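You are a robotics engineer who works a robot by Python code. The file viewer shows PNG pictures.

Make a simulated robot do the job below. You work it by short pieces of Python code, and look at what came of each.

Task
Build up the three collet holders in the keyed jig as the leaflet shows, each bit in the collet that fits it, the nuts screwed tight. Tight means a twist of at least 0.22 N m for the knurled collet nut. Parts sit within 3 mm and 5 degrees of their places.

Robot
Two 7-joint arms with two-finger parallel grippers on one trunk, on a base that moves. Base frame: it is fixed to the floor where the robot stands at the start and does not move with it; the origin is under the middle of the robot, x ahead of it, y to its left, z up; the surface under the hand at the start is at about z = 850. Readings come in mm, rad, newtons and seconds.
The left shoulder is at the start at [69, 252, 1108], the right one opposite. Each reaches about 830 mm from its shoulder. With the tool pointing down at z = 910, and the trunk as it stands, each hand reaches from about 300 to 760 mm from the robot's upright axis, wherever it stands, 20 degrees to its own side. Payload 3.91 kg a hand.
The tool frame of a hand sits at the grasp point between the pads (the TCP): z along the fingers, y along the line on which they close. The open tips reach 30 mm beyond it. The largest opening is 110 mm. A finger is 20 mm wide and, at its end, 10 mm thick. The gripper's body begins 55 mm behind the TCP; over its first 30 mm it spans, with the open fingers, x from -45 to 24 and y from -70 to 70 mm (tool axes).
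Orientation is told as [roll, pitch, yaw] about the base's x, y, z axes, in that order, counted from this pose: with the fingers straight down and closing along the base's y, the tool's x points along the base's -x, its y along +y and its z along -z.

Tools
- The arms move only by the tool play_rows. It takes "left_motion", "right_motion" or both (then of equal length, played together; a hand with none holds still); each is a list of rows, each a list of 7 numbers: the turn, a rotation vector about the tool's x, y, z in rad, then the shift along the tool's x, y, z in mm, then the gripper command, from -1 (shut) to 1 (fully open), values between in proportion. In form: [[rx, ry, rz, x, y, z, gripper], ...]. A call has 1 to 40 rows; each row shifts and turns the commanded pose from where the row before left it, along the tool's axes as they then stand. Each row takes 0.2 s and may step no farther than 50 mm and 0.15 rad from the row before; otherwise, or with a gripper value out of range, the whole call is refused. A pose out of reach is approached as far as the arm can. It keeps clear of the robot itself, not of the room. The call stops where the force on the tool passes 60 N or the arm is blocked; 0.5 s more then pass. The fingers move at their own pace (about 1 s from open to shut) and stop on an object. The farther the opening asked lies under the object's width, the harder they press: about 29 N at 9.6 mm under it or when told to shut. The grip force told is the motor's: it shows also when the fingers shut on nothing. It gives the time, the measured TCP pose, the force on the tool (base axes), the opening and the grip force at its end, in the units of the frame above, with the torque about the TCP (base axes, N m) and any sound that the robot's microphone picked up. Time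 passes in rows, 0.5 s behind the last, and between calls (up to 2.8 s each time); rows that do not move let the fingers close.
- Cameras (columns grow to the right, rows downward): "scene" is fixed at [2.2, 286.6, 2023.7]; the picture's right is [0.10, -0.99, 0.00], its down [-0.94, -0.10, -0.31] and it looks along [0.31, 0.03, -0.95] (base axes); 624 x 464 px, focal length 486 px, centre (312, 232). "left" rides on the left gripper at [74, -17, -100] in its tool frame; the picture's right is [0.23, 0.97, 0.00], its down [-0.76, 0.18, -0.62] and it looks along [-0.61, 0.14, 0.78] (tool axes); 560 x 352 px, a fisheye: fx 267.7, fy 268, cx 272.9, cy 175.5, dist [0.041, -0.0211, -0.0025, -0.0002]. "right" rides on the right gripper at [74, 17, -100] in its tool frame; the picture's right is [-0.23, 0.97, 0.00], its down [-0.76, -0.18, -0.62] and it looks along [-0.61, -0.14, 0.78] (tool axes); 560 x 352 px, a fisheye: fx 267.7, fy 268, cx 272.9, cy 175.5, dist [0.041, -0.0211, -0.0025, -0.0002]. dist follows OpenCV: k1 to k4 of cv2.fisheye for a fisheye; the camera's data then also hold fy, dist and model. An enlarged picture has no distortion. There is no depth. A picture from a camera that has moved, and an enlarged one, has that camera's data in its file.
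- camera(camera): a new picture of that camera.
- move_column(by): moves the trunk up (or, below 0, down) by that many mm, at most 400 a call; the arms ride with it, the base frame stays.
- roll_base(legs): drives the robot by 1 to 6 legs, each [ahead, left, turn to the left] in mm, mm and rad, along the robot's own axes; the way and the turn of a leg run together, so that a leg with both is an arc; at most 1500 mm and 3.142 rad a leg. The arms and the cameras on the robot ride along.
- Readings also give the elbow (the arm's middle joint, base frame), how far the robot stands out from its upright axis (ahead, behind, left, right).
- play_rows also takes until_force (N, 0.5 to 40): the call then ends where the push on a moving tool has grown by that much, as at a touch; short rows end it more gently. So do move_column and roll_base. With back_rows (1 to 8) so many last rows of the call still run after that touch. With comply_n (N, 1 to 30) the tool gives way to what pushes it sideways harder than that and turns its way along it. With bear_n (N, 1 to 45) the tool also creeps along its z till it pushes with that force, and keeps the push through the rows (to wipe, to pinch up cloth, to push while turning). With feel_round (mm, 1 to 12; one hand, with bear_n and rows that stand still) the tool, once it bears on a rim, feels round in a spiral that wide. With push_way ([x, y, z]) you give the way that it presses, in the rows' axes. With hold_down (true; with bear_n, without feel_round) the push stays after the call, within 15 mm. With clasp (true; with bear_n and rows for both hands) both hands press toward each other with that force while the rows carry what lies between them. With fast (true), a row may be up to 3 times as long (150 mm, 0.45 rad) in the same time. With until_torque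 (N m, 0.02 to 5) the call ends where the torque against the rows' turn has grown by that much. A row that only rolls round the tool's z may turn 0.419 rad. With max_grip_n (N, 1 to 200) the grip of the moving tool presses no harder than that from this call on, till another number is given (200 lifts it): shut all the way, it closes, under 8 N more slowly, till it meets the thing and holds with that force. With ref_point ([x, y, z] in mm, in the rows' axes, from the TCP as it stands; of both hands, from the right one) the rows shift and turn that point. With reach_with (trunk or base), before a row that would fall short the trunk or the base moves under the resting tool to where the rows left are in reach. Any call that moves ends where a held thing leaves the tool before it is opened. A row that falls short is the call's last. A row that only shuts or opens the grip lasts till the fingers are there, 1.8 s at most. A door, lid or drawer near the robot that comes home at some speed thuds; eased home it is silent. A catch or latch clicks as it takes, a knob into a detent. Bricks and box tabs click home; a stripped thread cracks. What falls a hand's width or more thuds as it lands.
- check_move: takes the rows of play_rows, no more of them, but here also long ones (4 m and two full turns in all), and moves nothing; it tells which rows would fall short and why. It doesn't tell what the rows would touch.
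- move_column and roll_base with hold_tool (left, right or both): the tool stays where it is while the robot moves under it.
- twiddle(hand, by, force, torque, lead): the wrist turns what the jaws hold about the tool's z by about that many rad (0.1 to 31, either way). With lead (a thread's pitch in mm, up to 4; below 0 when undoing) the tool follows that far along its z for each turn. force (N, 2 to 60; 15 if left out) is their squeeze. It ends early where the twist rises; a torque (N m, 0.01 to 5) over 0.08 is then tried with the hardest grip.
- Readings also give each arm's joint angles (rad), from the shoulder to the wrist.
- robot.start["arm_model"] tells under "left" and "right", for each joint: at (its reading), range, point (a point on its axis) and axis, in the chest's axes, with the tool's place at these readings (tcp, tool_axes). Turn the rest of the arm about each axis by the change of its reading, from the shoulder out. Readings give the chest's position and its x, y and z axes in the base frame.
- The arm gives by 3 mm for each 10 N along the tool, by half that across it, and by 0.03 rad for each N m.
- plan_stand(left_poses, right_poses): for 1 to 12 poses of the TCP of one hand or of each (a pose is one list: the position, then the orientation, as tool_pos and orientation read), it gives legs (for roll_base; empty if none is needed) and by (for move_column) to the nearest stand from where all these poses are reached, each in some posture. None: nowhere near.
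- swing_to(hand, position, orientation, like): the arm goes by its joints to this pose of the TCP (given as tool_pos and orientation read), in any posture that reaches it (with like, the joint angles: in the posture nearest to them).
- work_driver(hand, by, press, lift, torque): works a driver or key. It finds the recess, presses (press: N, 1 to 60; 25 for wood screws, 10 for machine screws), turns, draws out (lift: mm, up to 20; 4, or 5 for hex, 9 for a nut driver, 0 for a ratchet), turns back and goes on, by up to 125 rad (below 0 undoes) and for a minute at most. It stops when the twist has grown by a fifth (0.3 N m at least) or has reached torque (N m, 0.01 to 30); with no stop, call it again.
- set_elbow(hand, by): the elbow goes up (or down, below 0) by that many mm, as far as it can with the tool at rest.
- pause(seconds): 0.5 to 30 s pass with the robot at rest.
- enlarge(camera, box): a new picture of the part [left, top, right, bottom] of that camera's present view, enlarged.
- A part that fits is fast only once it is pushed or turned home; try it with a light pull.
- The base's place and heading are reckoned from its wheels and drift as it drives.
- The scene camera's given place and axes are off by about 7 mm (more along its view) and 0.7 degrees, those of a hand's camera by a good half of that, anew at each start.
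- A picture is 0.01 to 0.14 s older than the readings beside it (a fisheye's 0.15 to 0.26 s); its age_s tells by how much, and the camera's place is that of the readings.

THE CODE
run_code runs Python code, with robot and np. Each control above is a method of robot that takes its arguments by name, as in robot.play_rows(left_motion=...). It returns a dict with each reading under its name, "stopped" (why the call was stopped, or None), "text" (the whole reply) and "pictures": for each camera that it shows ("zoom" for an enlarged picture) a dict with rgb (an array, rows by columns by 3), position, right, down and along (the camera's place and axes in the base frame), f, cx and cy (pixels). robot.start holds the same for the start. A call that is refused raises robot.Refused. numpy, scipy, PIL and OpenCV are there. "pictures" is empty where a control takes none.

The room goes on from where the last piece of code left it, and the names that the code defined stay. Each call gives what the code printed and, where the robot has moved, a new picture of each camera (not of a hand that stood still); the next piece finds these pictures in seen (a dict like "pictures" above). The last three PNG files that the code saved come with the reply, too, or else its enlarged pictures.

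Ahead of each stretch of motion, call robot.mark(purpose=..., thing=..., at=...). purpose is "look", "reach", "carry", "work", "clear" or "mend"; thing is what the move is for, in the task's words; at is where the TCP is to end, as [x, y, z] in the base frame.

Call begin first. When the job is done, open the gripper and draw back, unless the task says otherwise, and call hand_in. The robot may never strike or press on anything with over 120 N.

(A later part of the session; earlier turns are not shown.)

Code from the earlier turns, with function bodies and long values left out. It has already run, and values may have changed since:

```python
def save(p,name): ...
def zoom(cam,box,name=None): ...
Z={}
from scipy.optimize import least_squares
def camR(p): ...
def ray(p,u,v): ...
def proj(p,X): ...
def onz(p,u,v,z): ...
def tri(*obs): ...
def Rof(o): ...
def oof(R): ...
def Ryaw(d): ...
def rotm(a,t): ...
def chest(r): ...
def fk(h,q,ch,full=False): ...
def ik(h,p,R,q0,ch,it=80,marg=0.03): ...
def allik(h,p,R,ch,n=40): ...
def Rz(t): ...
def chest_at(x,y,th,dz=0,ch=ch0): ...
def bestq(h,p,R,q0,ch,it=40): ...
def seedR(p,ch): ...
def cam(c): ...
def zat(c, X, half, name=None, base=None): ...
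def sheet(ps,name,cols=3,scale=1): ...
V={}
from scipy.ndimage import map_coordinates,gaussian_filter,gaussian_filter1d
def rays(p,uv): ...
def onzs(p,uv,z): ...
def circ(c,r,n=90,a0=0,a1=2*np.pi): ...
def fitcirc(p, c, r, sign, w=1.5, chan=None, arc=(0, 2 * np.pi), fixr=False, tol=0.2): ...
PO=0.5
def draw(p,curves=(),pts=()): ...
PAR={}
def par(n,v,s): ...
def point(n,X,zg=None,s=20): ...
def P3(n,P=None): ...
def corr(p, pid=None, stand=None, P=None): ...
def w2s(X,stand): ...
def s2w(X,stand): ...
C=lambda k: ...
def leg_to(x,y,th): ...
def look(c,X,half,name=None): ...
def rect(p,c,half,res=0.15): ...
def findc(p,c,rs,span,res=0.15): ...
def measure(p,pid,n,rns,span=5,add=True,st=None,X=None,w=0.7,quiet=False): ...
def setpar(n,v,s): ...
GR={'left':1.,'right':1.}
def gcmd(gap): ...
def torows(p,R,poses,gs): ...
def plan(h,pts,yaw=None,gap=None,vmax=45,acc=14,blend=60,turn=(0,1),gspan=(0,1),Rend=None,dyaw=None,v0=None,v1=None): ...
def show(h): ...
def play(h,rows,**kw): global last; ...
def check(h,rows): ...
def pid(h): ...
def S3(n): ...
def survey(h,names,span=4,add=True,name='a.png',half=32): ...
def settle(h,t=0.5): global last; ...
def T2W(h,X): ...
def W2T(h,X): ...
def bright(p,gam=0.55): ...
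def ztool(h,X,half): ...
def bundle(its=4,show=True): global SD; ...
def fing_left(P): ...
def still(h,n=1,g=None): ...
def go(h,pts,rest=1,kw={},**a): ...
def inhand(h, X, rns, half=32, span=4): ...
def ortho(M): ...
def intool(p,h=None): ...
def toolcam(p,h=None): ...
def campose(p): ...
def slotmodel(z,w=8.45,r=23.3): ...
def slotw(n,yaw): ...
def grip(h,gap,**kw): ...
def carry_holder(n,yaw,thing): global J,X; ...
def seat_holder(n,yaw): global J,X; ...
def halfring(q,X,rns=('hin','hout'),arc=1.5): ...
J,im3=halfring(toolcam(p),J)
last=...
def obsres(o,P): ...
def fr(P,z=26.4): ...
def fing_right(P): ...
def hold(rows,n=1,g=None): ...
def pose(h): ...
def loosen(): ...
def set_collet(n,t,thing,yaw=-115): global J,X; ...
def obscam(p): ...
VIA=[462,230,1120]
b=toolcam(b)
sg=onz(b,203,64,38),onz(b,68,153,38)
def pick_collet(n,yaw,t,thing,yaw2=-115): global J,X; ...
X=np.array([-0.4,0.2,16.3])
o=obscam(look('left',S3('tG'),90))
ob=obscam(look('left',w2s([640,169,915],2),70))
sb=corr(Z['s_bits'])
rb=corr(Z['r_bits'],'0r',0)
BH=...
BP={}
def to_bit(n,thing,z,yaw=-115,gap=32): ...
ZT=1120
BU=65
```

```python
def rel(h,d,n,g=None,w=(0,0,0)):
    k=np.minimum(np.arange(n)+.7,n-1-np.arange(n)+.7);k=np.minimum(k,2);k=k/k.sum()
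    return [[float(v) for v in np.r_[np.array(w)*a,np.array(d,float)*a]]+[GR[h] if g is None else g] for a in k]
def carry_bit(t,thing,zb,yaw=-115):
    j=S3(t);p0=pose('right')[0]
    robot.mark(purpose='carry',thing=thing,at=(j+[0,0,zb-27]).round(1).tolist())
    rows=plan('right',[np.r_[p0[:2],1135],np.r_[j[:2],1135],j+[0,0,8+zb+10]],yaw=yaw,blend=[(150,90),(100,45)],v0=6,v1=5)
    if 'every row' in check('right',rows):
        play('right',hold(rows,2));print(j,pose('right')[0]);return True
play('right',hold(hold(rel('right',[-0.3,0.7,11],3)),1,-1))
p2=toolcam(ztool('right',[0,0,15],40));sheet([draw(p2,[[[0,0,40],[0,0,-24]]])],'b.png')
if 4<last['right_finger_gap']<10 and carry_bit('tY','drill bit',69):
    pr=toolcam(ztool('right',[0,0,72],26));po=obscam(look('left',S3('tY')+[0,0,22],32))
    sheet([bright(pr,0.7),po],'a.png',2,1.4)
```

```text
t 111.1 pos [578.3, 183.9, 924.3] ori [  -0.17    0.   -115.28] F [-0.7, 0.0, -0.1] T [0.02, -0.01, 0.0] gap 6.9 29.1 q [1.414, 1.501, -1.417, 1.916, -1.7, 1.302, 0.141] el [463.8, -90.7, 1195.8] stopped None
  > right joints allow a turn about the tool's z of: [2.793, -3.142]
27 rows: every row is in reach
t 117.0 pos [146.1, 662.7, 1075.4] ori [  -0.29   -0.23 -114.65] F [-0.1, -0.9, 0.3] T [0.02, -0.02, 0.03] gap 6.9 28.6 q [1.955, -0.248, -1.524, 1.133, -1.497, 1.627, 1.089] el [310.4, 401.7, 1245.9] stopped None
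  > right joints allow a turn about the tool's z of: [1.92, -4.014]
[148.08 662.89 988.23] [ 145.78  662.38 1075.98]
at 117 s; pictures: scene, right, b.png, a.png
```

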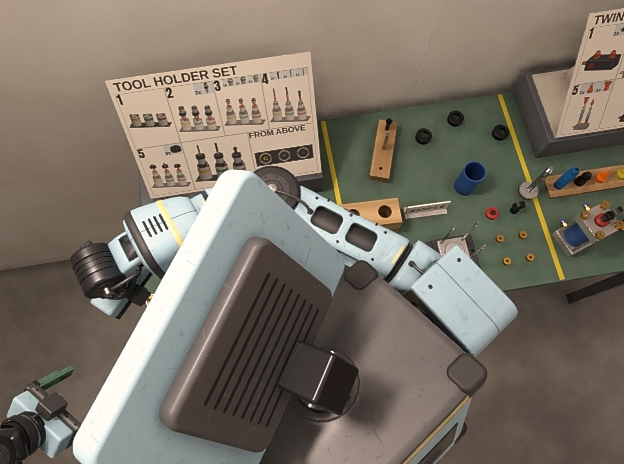

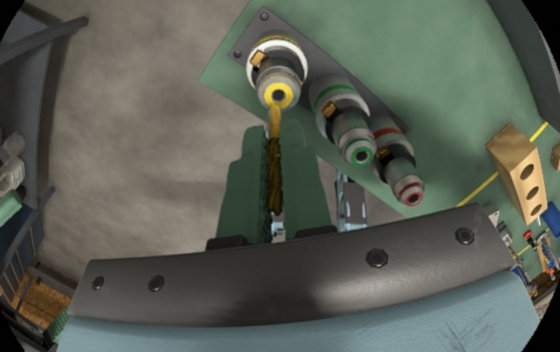

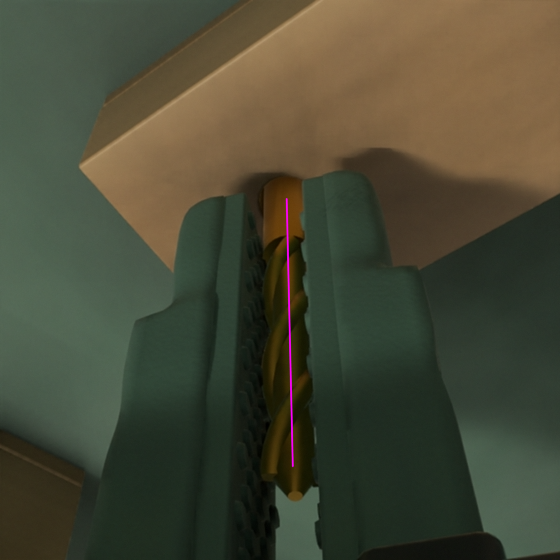

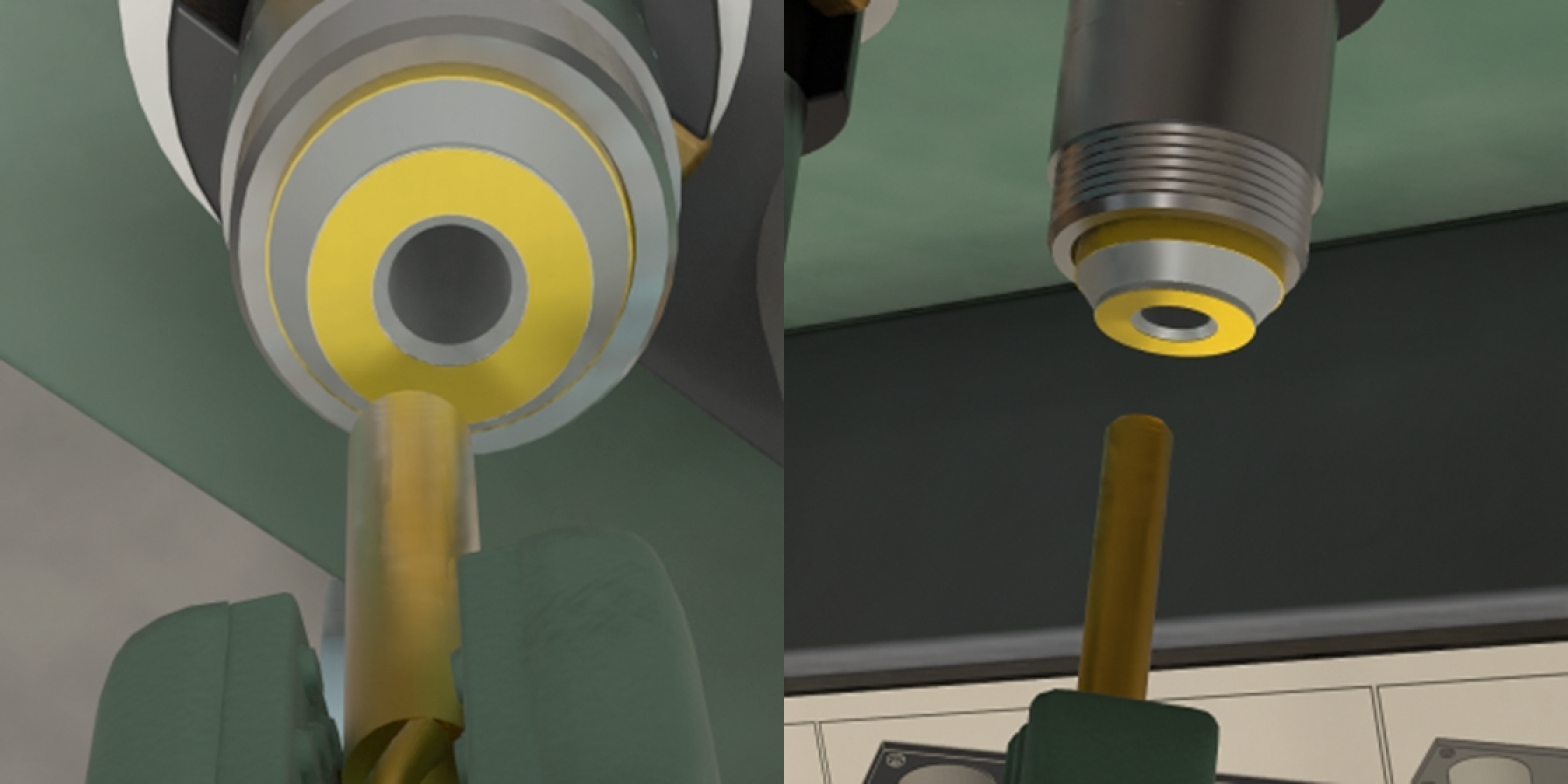

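```python
def obstool(po):
    t,R=pose('right');q=dict(po);q.update(position=R.T@(po['position']-t),right=R.T@po['right'],down=R.T@po['down'],along=R.T@po['along']);return q
def sil(q,ax,r,zs,w):
    im=gaussian_filter(np.asarray(q['rgb'],float)**0.7,(0.9,0.9,0));out=[];s=np.arange(-r-w,r+w,0.025)
    for z in zs:
        c=np.array([ax[0]+ax[2]*(z-50),ax[1]+ax[3]*(z-50),z]);n=np.cross(c-q['position'],[ax[2],ax[3],1]);n/=np.linalg.norm(n);G=0
        for ch in range(3):
            pr_=0
            for dz in(-.4,0,.4):
                uv=proj(q,c+[0,0,dz]+s[:,None]*n)-PO;pr_=pr_+map_coordinates(im[...,ch],[uv[:,1],uv[:,0]],order=1,mode='nearest')
            G=G+gaussian_filter1d(pr_,3,order=1,mode='nearest')**2
        for sg in(-1,1):
            m=np.where(abs(s-sg*r)<w)[0];k=m[G[m].argmax()];out.append((z,n,c+s[k]*n,sg))
    return out
def fitaxis(views,r,ax,ws=(2.5,0.8,0.4)):
    ax=np.array(ax,float);rr=[r]*len(views)
    for w in ws:
        D=[sil(q,ax,rr[i],zs,w) for i,(q,zs) in enumerate(views)]
        def f(x): return np.array([(P-[x[0]+x[2]*(z-50),x[1]+x[3]*(z-50),z])@n-sg*x[4+i] for i,d in enumerate(D) for z,n,P,sg in d])
        o=least_squares(f,np.r_[ax,rr],loss='soft_l1',f_scale=0.05);o=least_squares(f,o.x,loss='cauchy',f_scale=0.05);ax=o.x[:4];rr=o.x[4:]
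    print('axis@50',ax[:2],'lean mrad',ax[2:]*1e3,'r',rr,'mad',np.median(abs(o.fun)).round(3))
    return ax,[proj(q,[P for z,n,P,sg in d]) for (q,zs),d in zip(views,D)]
def stereo_ring(pr,po,C0,r,arc=(0,2*np.pi),arco=(0,2*np.pi),span=5):
    f=fitcirc(pr,findc(pr,C0,[r],span),r,0,0.4,arc=arc,tol=0.1);Cs=pr['position']+(f['c']-pr['position'])*r/f['r']
    ot=obstool(po);uv=proj(po,RINGW)[0];Ct,e=tri((pr,*proj(pr,f['c'])[0]),(ot,*uv))
    C=(Cs+pr['position']+(f['c']-pr['position'])*(Ct[2]-pr['position'][2])/(f['c'][2]-pr['position'][2]))/2
    o,d=ray(ot,*uv);ot['position']=ot['position']+(C-o)-d*((C-o)@d)
    print('ring by size',Cs,'by stereo',Ct,e,'n',f['n'],'r',round(f['r'],2));return C,ot,f['E']
def ringw(po,t):
    f=fitcirc(po,findc(po,S3(t)+[0,0,8],[9.7],6),9.7,0,0.8);print('ring in side view',f['c']-S3(t),f['r'],f['n']);return f['c'],f['E']
RINGW,Eo=ringw(po,'tY');RW={'tY':RINGW}
Cc,ot,E=stereo_ring(pr,po,W2T('right',RINGW),9.72)
ax,Es=fitaxis([(pr,np.arange(46,64,1.)),(ot,np.arange(32,63,1.))],4,[-0.5,0,0,0])
def axp(ax,z): return np.array([ax[0]+ax[2]*(z-50),ax[1]+ax[3]*(z-50),z])
sheet([draw(pr,[circ(axp(ax,66),3.2)],[E,Es[0]]),draw(ot,[circ(axp(ax,66),3.2),circ(Cc,9.72)],[Es[1]])],'a.png',2,1.4);print(Cc,'vertical',pose('right')[1].T@[0,0,-1000])
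```

```text
ring in side view [1.01 0.4  8.  ] 9.824470163909467 118
ring by size [ 3.02  3.71 78.19] by stereo [ 2.43  3.58 79.92] [0.09 0.09] n 107 r 9.81
axis@50 [-0.61 -0.02] lean mrad [-5.37 -0.6 ] r [4.05 4.05] mad 0.014
[ 2.68  3.66 79.05] vertical [  2.84   5.29 999.98]
at 117 s; pictures: a.png
```

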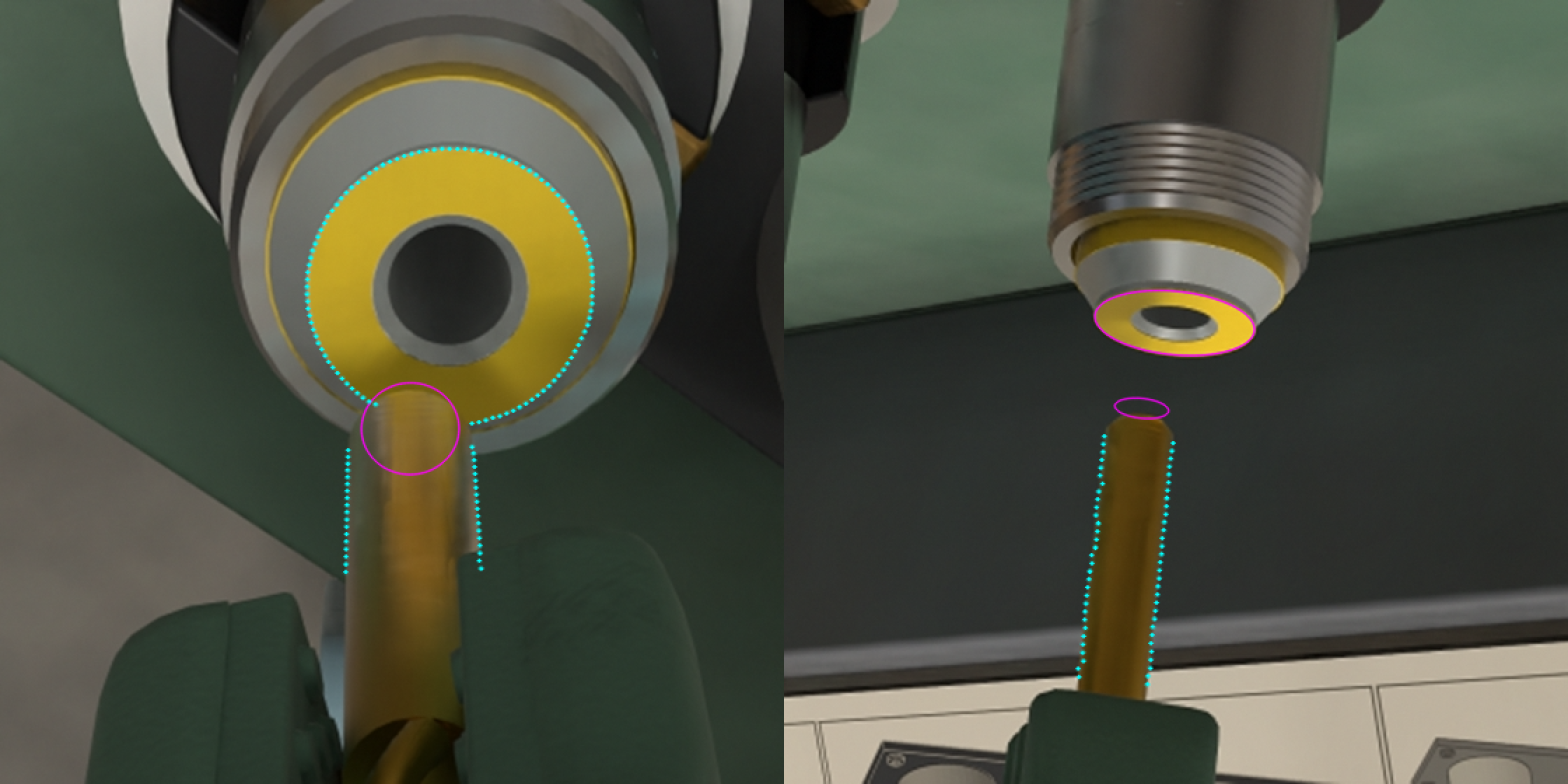

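```python
def align(zb,gap,n=4):
    v=pose('right')[1].T@[0,0,-1];e=v[:2]-ax[2:];w=np.array([-e[1],e[0],0]);b=axp(ax,zb);d=Cc-v*gap-b-np.cross(w,b);print('shift',d,'turn',w*1e3)
    return rel('right',d,n,w=w)
def meas_bit(t,r,zb,zr=(46,-2),zo=(32,-2),arc=(-2.2,2.2)):
    global pr,po,Cc,ot,ax,RINGW
    pr=toolcam(ztool('right',[0,0,zb+3],26));po=obscam(look('left',S3(t)+[0,0,22],32))
    RINGW,Eo=ringw(po,t);Cc,ot,E=stereo_ring(pr,po,W2T('right',RINGW),9.76,arc=arc)
    ax,Es=fitaxis([(pr,np.arange(zr[0],zb+zr[1],1.)),(ot,np.arange(zo[0],zb+zo[1],1.))],r,ax)
    sheet([draw(pr,[circ(axp(ax,zb),r-1)],[E,Es[0]]),draw(ot,[circ(axp(ax,zb),r-1)],[Es[1],Eo])],'a.png',2,1.4);print('bore - end',Cc-axp(ax,zb),'vertical',pose('right')[1].T@[0,0,-1000])
play('right',hold(align(64,2.5),2));meas_bit('tY',4.05,64)
```

```text
shift [ 2.83  3.3  12.55] turn [-5.89  8.21  0.  ]
t 118.3 pos [151.4, 662.5, 1064.6] ori [   0.23    0.4  -114.65] F [0.1, 0.6, -0.2] T [-0.01, 0.01, 0.03] gap 6.9 29.4 q [1.937, -0.243, -1.545, 1.14, -1.518, 1.607, 1.087] el [314.3, 401.5, 1240.3] stopped None
  > right joints allow a turn about the tool's z of: [1.92, -4.014]
ring in side view [1.12 0.33 8.  ] 9.852929519910461 98
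ring by size [-0.55 -0.24 65.9 ] by stereo [-0.91 -0.44 67.35] [0.27 0.27] n 117 r 9.83
axis@50 [-1.11 -0.09] lean mrad [ 1.55 -0.03] r [4.06 4.07] mad 0.025
bore - end [ 0.21 -0.22  2.63] vertical [ -7.08  -3.52 999.97]
at 118 s; pictures: scene, right, a.png
```

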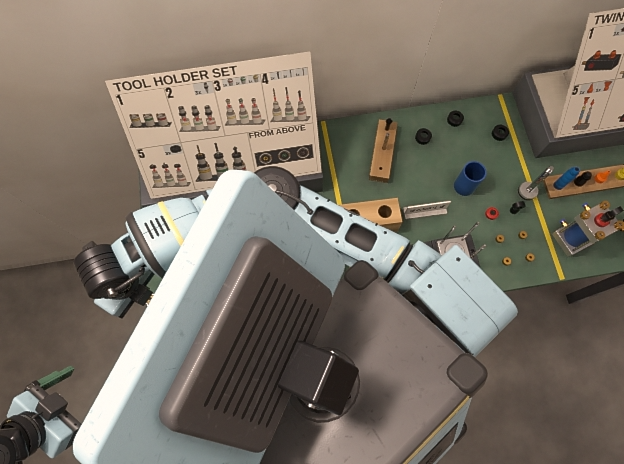

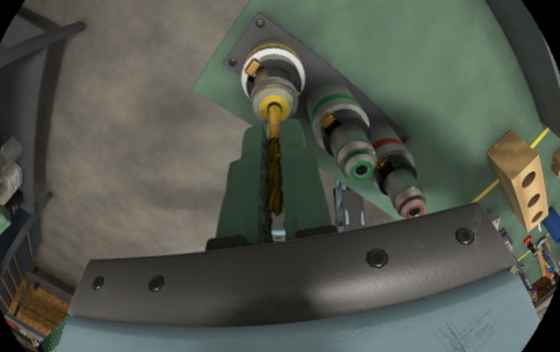

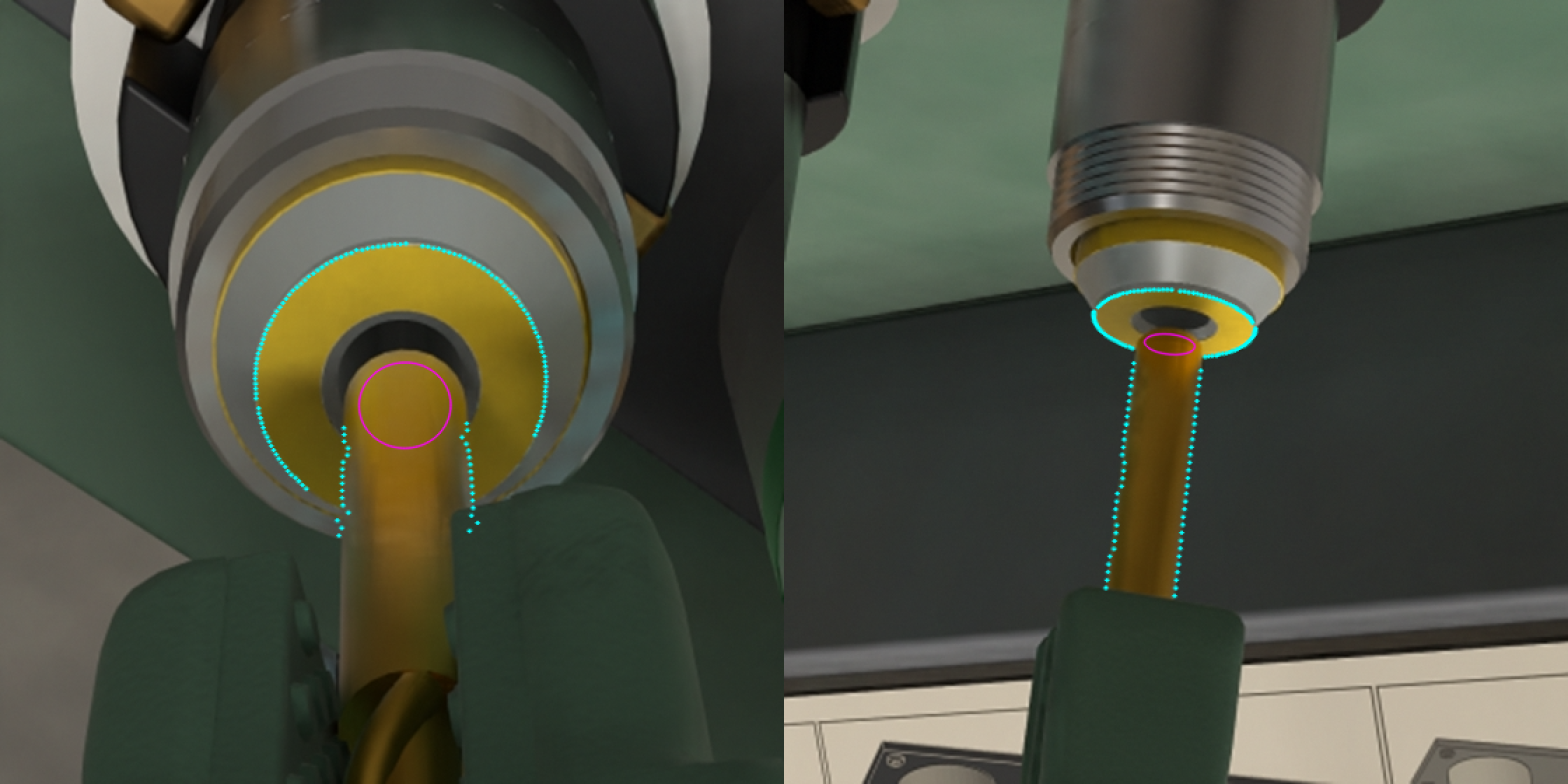

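```python
def insert_bit(t,zb,f=6,depth=41):
    global Cc,ot,pr,po,RINGW
    d=Cc-axp(ax,zb);v=(pose('right')[1].T@[0,0,-1]+np.r_[ax[2:],1])/2;g=GR['right'];z0=pose('right')[0][2]
    rows=[[0,0,0,float(d[0]),float(d[1]),1.0,g]];st=[2,2,2]+[4]*6+[2]*int(np.ceil((depth-31)/2))
    rows+=[[0,0,0]+[float(x) for x in v*s]+[g] for s in st]
    play('right',rows,until_force=f);print('went',z0-pose('right')[0][2])
    pr=toolcam(ztool('right',[0,0,28],26));po=obscam(look('left',S3(t)+[0,0,22],32));sheet([pr,po['rgb'][::-1,::-1]],'a.png',2,1.2)
insert_bit('tY',64)
```

```text
t 122.0 pos [149.5, 664.4, 1027.6] ori [   0.23    0.4  -114.65] F [0.1, 0.8, -0.3] T [0.04, 0.0, 0.01] gap 6.9 29.4 q [1.881, -0.239, -1.59, 1.148, -1.555, 1.555, 1.091] el [313.9, 402.7, 1219.5] stopped stopped in row 15 (right hand): the force on the tool changed by as much as was asked; the commanded pose now lies on the row's line, as far along as the tool got
  > right joints allow a turn about the tool's z of: [1.92, -4.014]
  > stopped in row 15 (right hand): the force on the tool changed by as much as was asked; the commanded pose now lies on the row's line, as far along as the tool got
went 36.23312539732524
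at 122 s; pictures: scene, right, a.png
```

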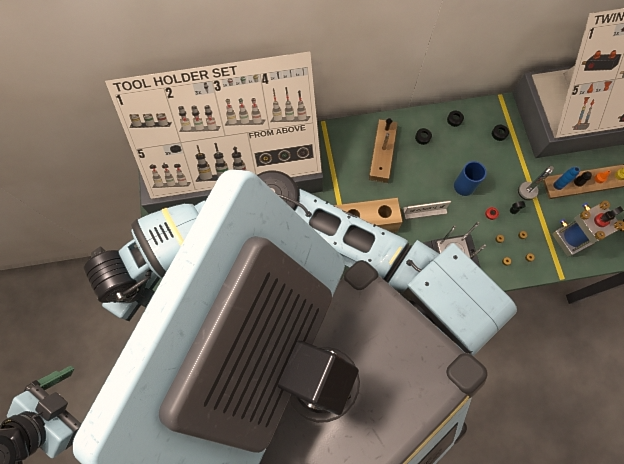

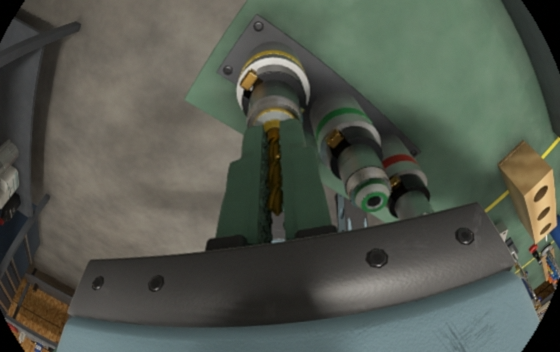

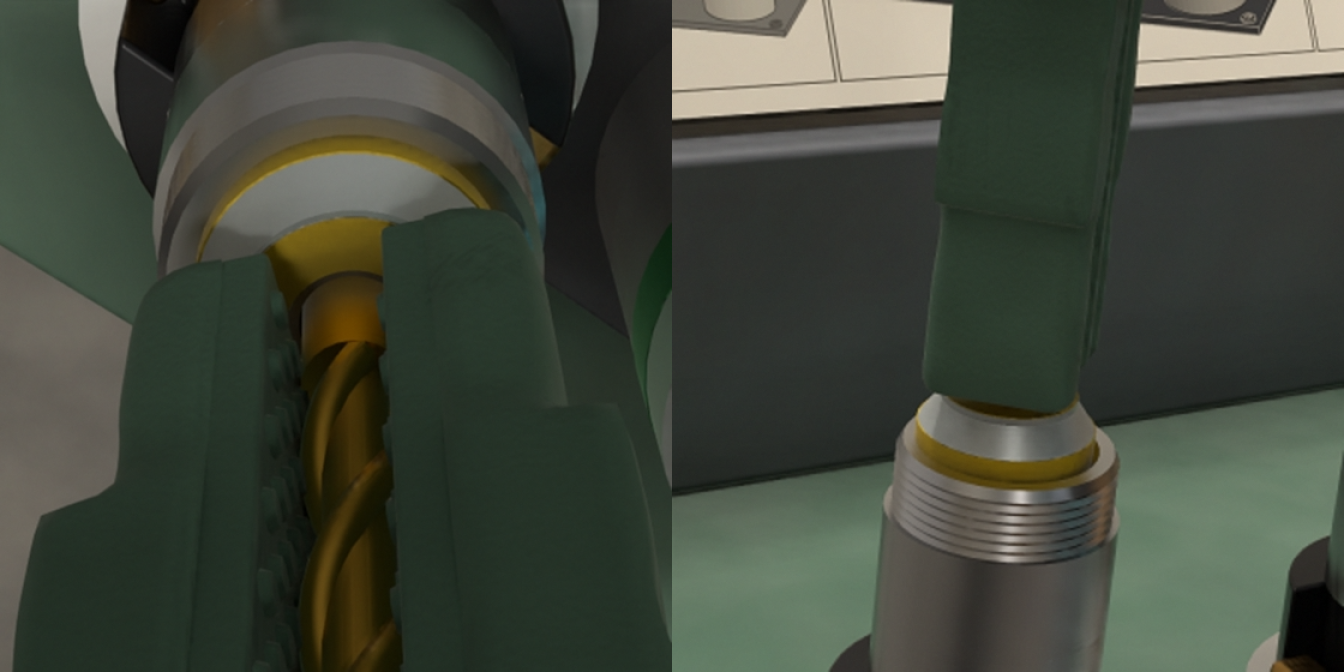

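```python
robot.mark(purpose='clear',thing='drill bit',at=(S3('tY')+[0,0,120]).round(1).tolist());grip('right',34)
ZT=1140;BU=55
def bit_in_rack(n,r):
    H=W2T('right',np.r_[BP[n][0][:2],884]);p=toolcam(ztool('right',H,16));p2=toolcam(ztool('right',[0,0,15],40))
    f=fitcirc(p,findc(p,H,[r+1],4),r+1,1,0.6,arc=(-1.4,1.4));print(H,f['c'],f['r'],f['n'])
    sheet([draw(p,[],[f['E']]),draw(dict(p2,rgb=bright(p2,0.7)),[[[0,0,52],[0,0,-12]]])],'a.png',2,1.3);return f['c']
if to_bit('reamer','reamer bit',936,gap=34): H=bit_in_rack('reamer',5)
```

```text
t 122.5 pos [149.5, 664.9, 1027.6] ori [   0.23    0.4  -114.65] F [0.2, -0.5, 0.3] T [0.02, -0.02, 0.0] gap 33.9 0.1 q [1.881, -0.241, -1.59, 1.145, -1.555, 1.555, 1.089] el [313.3, 402.5, 1220.7] stopped None
  > right joints allow a turn about the tool's z of: [1.92, -4.014]
28 rows: every row is in reach
t 128.5 pos [636.9, 179.8, 935.8] ori [   0.11    0.17 -115.05] F [0.3, -0.3, -0.6] T [0.03, 0.01, -0.01] gap 33.9 0.1 q [1.524, 1.445, -1.468, 1.689, -1.641, 1.342, -0.038] el [471.7, -69.4, 1197.3] stopped None
  > right joints allow a turn about the tool's z of: [2.967, -2.967]
[637.25 180.34 919.5 ] [637.5  179.1  935.84]
[ 0.61 -0.93 51.84] [ 1.67 -0.51 51.84] 5.874968472703387 120
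at 129 s; pictures: scene, right, a.png
```

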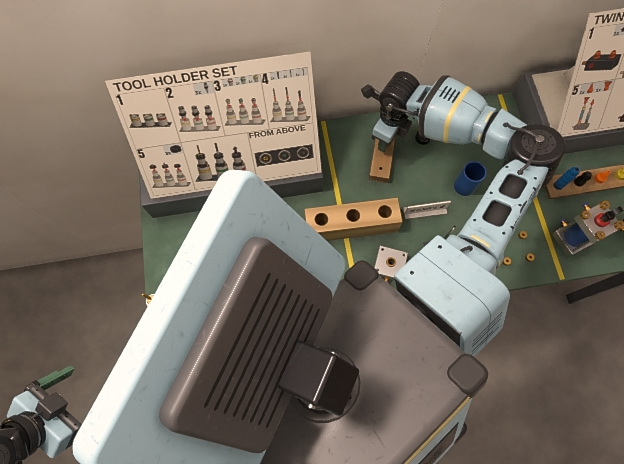

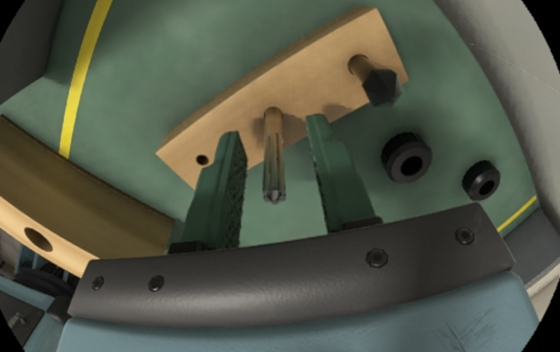

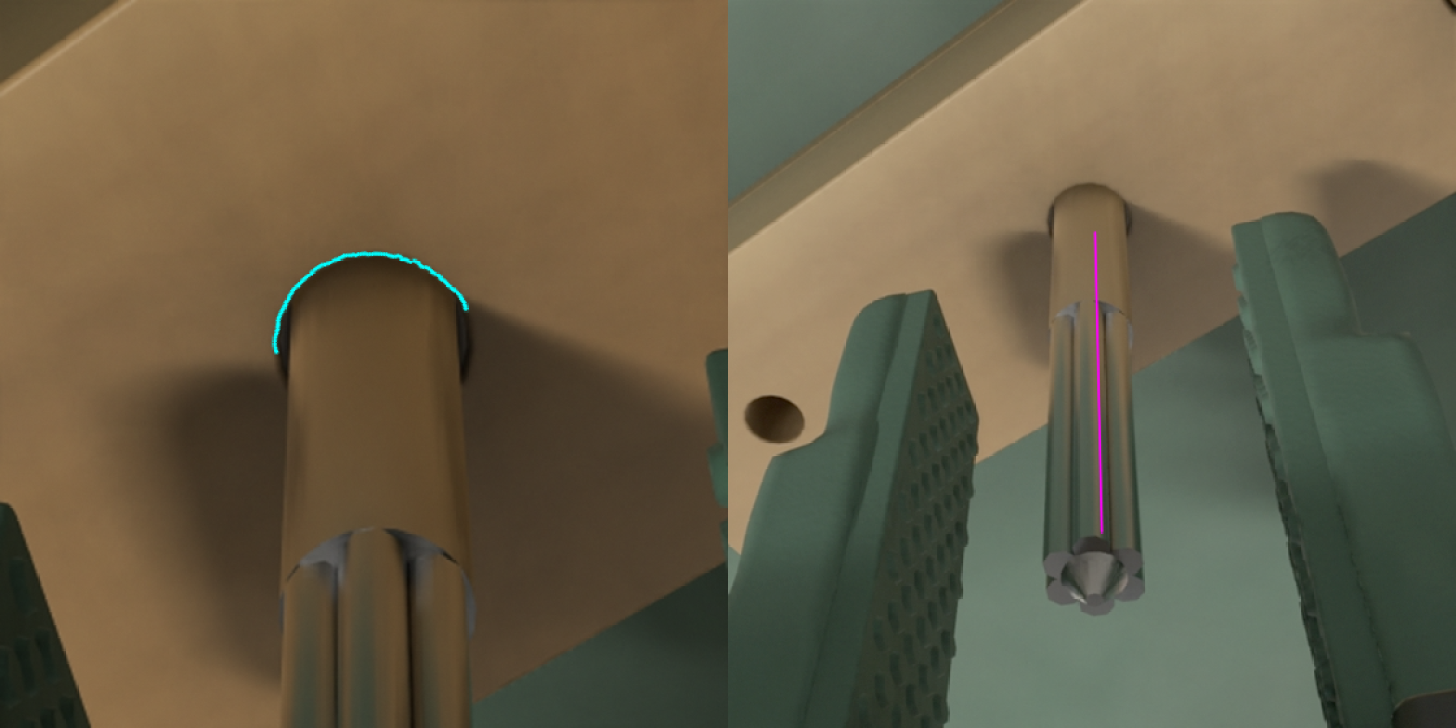

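```python
PC=toolcam(ztool('right',W2T('right',np.r_[BP['csk'][0][:2],912]),32));PCpose=pose('right')
for n in['n1','n2']: V[pid('right')+'_'+n]=look('right',S3(n)-[0,0,6],30)
NID=pid('right');sheet([bright(PC),bright(V[NID+'_n1']),bright(V[NID+'_n2'])],'b.png')
play('right',hold(hold(rel('right',[1.3,-0.6,11],3)),1,-1))
if 6<last['right_finger_gap']<12 and carry_bit('tG','reamer bit',63):
    ax=np.zeros(4);meas_bit('tG',5.05,65)
```

```text
t 130.1 pos [636.9, 179.8, 926.5] ori [   0.11    0.17 -115.05] F [0.7, 0.0, 0.6] T [-0.02, 0.02, 0.0] gap 9.1 28.7 q [1.504, 1.433, -1.475, 1.676, -1.648, 1.316, -0.038] el [473.9, -69.9, 1194.6] stopped None
  > right joints allow a turn about the tool's z of: [2.967, -2.967]
27 rows: every row is in reach
t 136.0 pos [172.8, 582.7, 1070.1] ori [   0.29   -0.06 -115.11] F [0.2, -0.2, -1.2] T [0.01, 0.03, -0.01] gap 9.1 28.7 q [1.948, 0.01, -1.541, 1.59, -1.484, 1.602, 1.293] el [384.9, 360.4, 1249.3] stopped None
  > right joints allow a turn about the tool's z of: [1.745, -4.189]
[172.92 580.98 988.23] [ 173.87  582.33 1069.18]
ring in side view [-0.25 -0.67  8.  ] 9.9528079519663 91
ring by size [-1.4   0.82 72.66] by stereo [-2.09  0.77 73.56] [0.28 0.28] n 120 r 9.78
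axis@50 [-1.53 -0.25] lean mrad [-5.4   3.87] r [5.08 4.64] mad 0.022
bore - end [0.02 0.98 8.11] vertical [  0.57  -3.76 999.99]
at 136 s; pictures: scene, right, b.png, a.png
```

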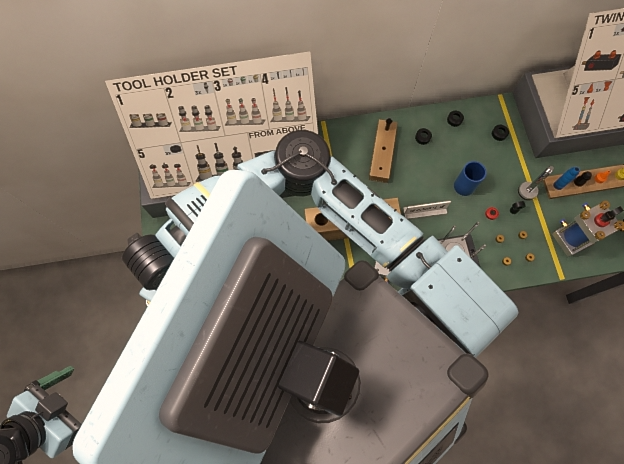

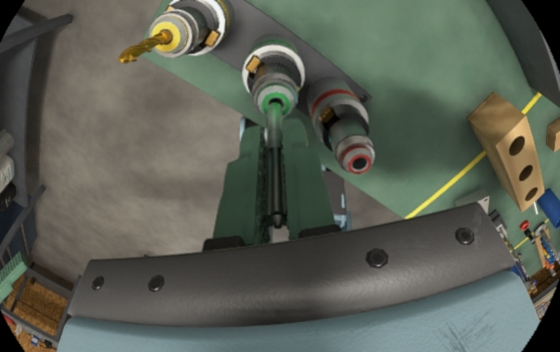

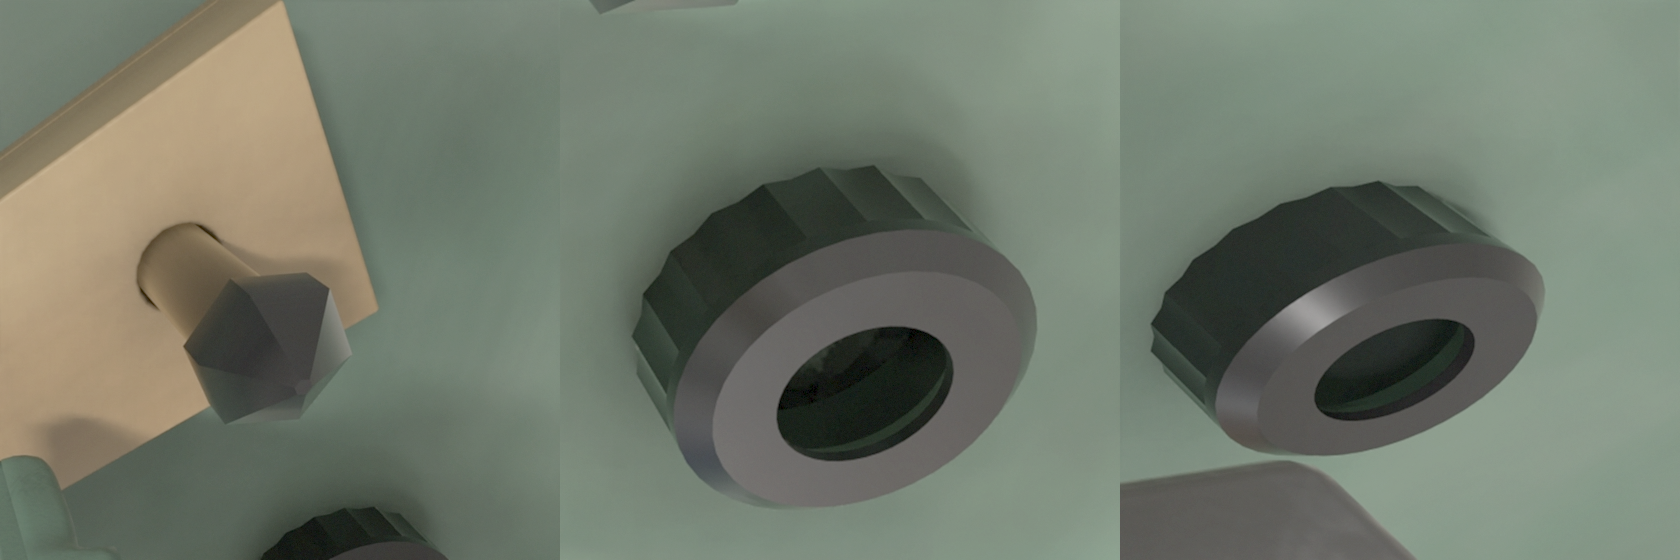

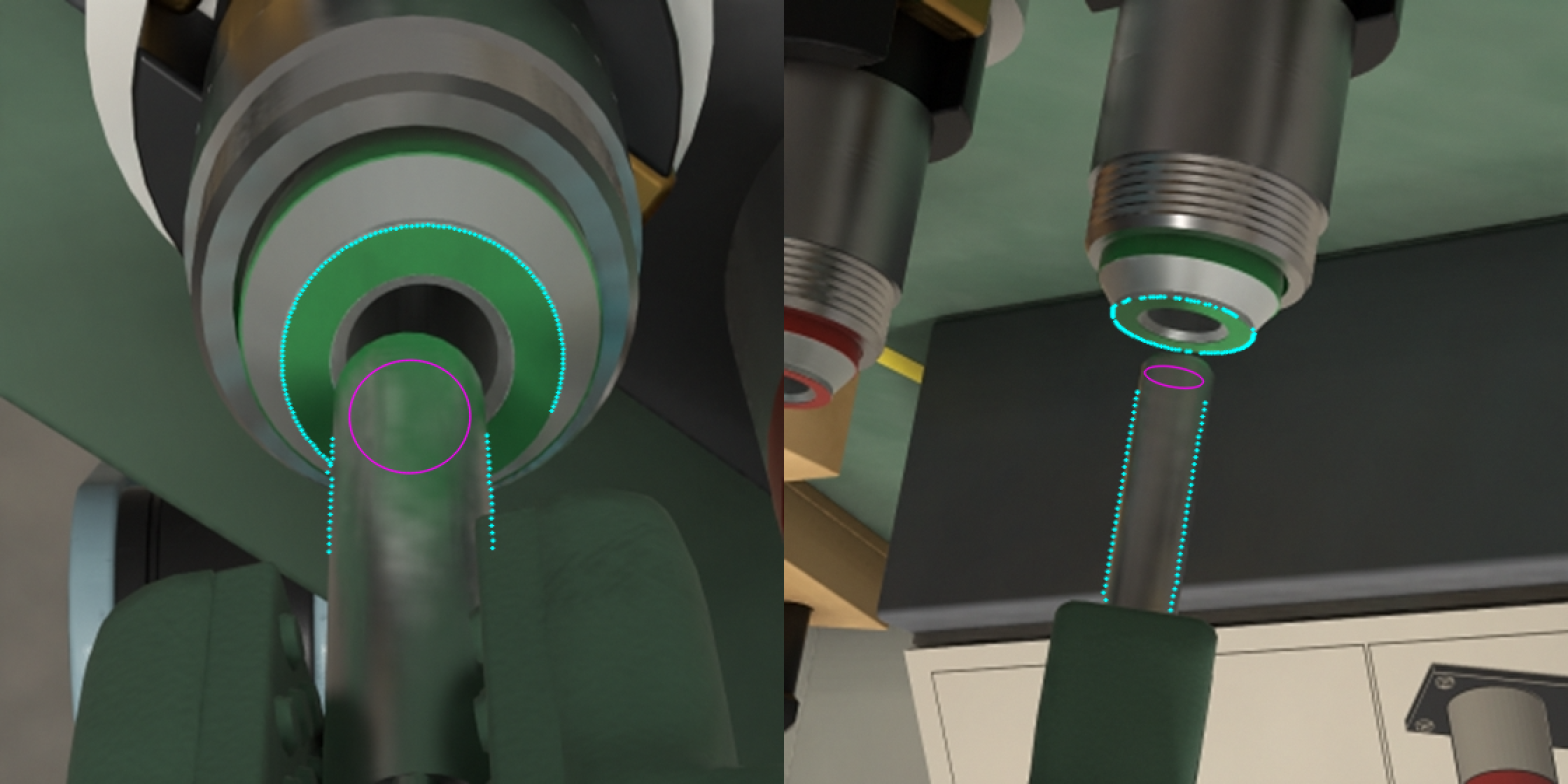

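```python
ax[0]+=0.4;insert_bit('tG',67.5,depth=45)
```

```text
t 140.0 pos [172.8, 581.2, 1029.1] ori [   0.29   -0.06 -115.11] F [-0.1, 0.4, 1.4] T [-0.01, -0.02, 0.0] gap 9.1 28.7 q [1.888, 0.014, -1.595, 1.6, -1.545, 1.548, 1.299] el [387.4, 360.4, 1226.3] stopped stopped in row 17 (right hand): the force on the tool changed by as much as was asked; the commanded pose now lies on the row's line, as far along as the tool got
  > right joints allow a turn about the tool's z of: [1.745, -4.189]
  > stopped in row 17 (right hand): the force on the tool changed by as much as was asked; the commanded pose now lies on the row's line, as far along as the tool got
went 40.47371092688513
at 140 s; pictures: scene, right, a.png
```

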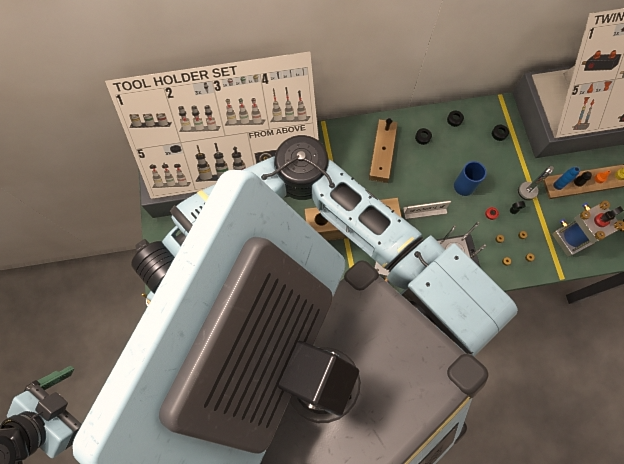

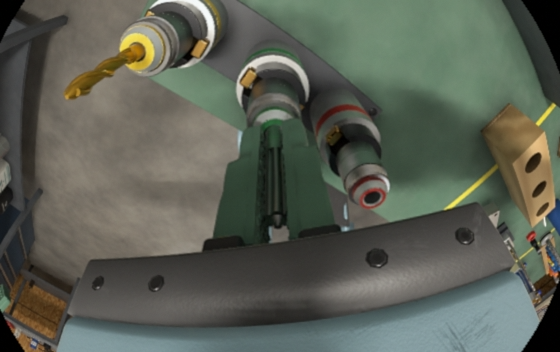

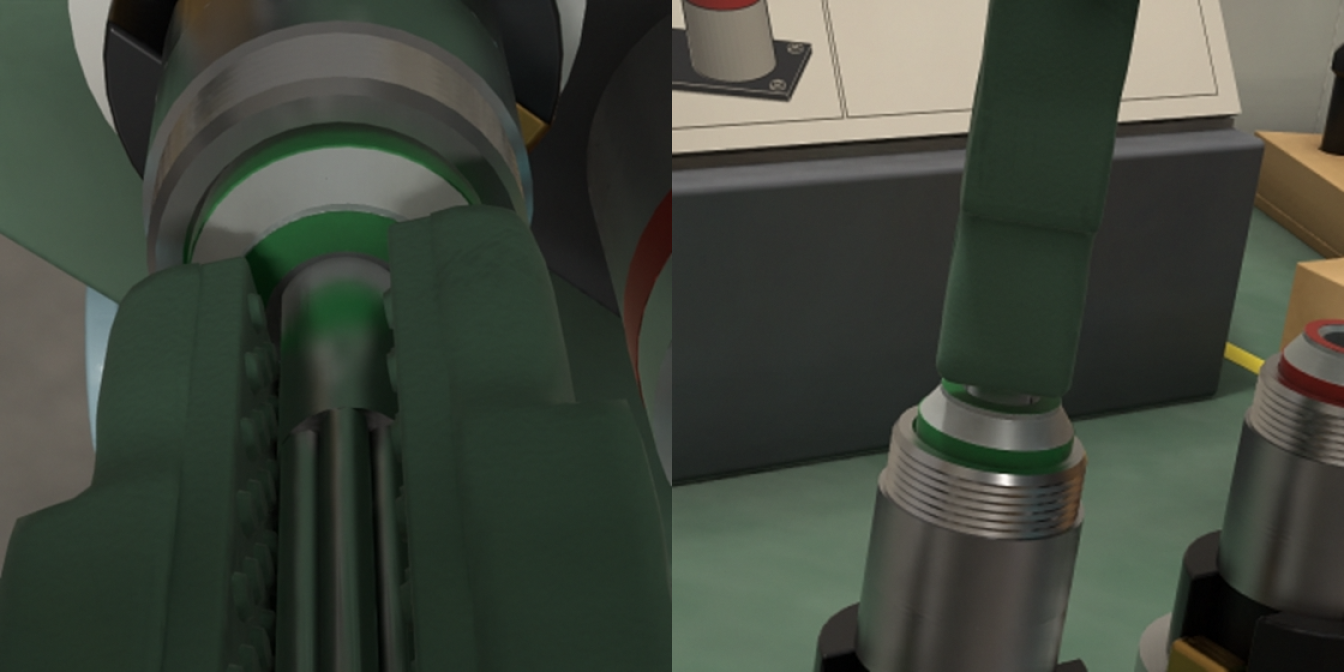

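```python
t,R=PCpose
f=fitcirc(PC,onz(PC,182,268,t[2]-884),7,1,0.8,arc=(-2.3,0.6));Hc=f['c'];print(Hc,f['r'],t+R@Hc)
for zz in[916,920,924]:
    Pv=np.array([onz(PC,*uv,t[2]-zz) for uv in[(184,347),(231,279),(307,272),(330,288),(352,354),(300,417),(225,424)]])-Hc;W=Pv@R.T
    print(zz,np.hypot(W[:,0],W[:,1]),np.degrees(np.arctan2(W[:,1],W[:,0])))
for zz in[930,933,936]: print(zz,onz(PC,302,388,t[2]-zz)-Hc)
im=np.asarray(PC['rgb'],float)[250:450,160:380];im=np.clip(im*5,0,255).astype(np.uint8);sheet([im],'a.png',1,4)
```

```text
[23.33 54.51 51.84] 6.640311862339688 [696.86 177.22 884.11]
916 [ 8.11  7.88  9.35 10.56 14.71 15.24 12.27] [ 153.61   81.86   16.94   -5.08  -48.14  -85.75 -127.47]
920 [ 9.39  9.62  9.35  9.68 12.34 12.61 10.68] [ 143.72   86.85   30.18    6.93  -43.61  -87.54 -136.6 ]
924 [10.87 11.41  9.84  9.3  10.08 10.01  9.44] [ 136.35   90.29   42.74   20.61  -36.99  -90.27 -148.52]
930 [ -2.09   1.76 -46.  ]
933 [ -0.62   0.54 -49.  ]
936 [  0.86  -0.68 -52.  ]
at 140 s; pictures: a.png
```

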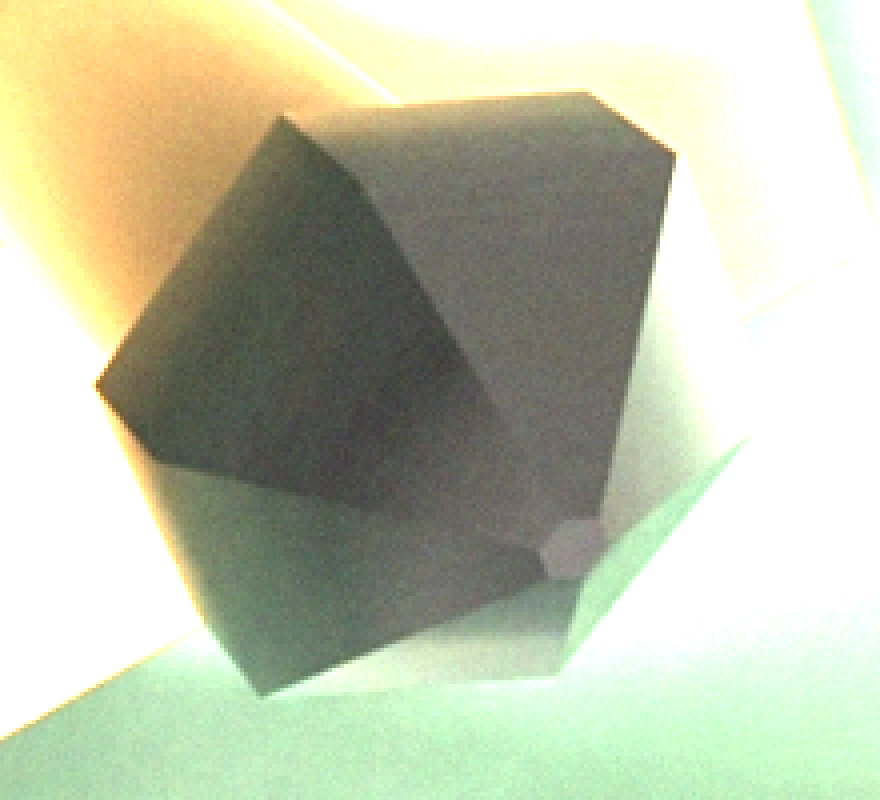

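```python
robot.mark(purpose='clear',thing='reamer bit',at=(S3('tG')+[0,0,130]).round(1).tolist());grip('right',38)
ZT=1145;BU=52;BP['csk']=(t+R@Hc,t+R@Hc+[0,0,50])
if to_bit('csk','countersink bit',936,yaw=-93,gap=38): H=bit_in_rack('csk',5.8)
```

```text
t 140.5 pos [172.7, 581.1, 1029.0] ori [   0.29   -0.06 -115.11] F [-0.5, 0.4, 0.3] T [-0.05, 0.0, -0.04] gap 38.1 0.0 q [1.888, 0.014, -1.595, 1.602, -1.545, 1.548, 1.299] el [387.4, 360.4, 1226.3] stopped None
  > right joints allow a turn about the tool's z of: [1.745, -4.189]
28 rows: every row is in reach
t 146.6 pos [695.6, 177.4, 933.7] ori [ -0.17  -0.23 -93.16] F [-0.3, -0.4, 0.4] T [0.02, 0.0, 0.01] gap 38.1 0.1 q [1.595, 1.332, -1.527, 1.395, -1.593, 1.354, -0.609] el [489.3, -38.9, 1191.8] stopped None
  > right joints allow a turn about the tool's z of: [3.491, -2.269]
[696.86 177.22 909.11] [696.46 177.66 934.11]
[-0.3   0.57 50.11] [-0.83  0.7  50.11] 6.726252974265911 120
at 147 s; pictures: scene, right, a.png
```

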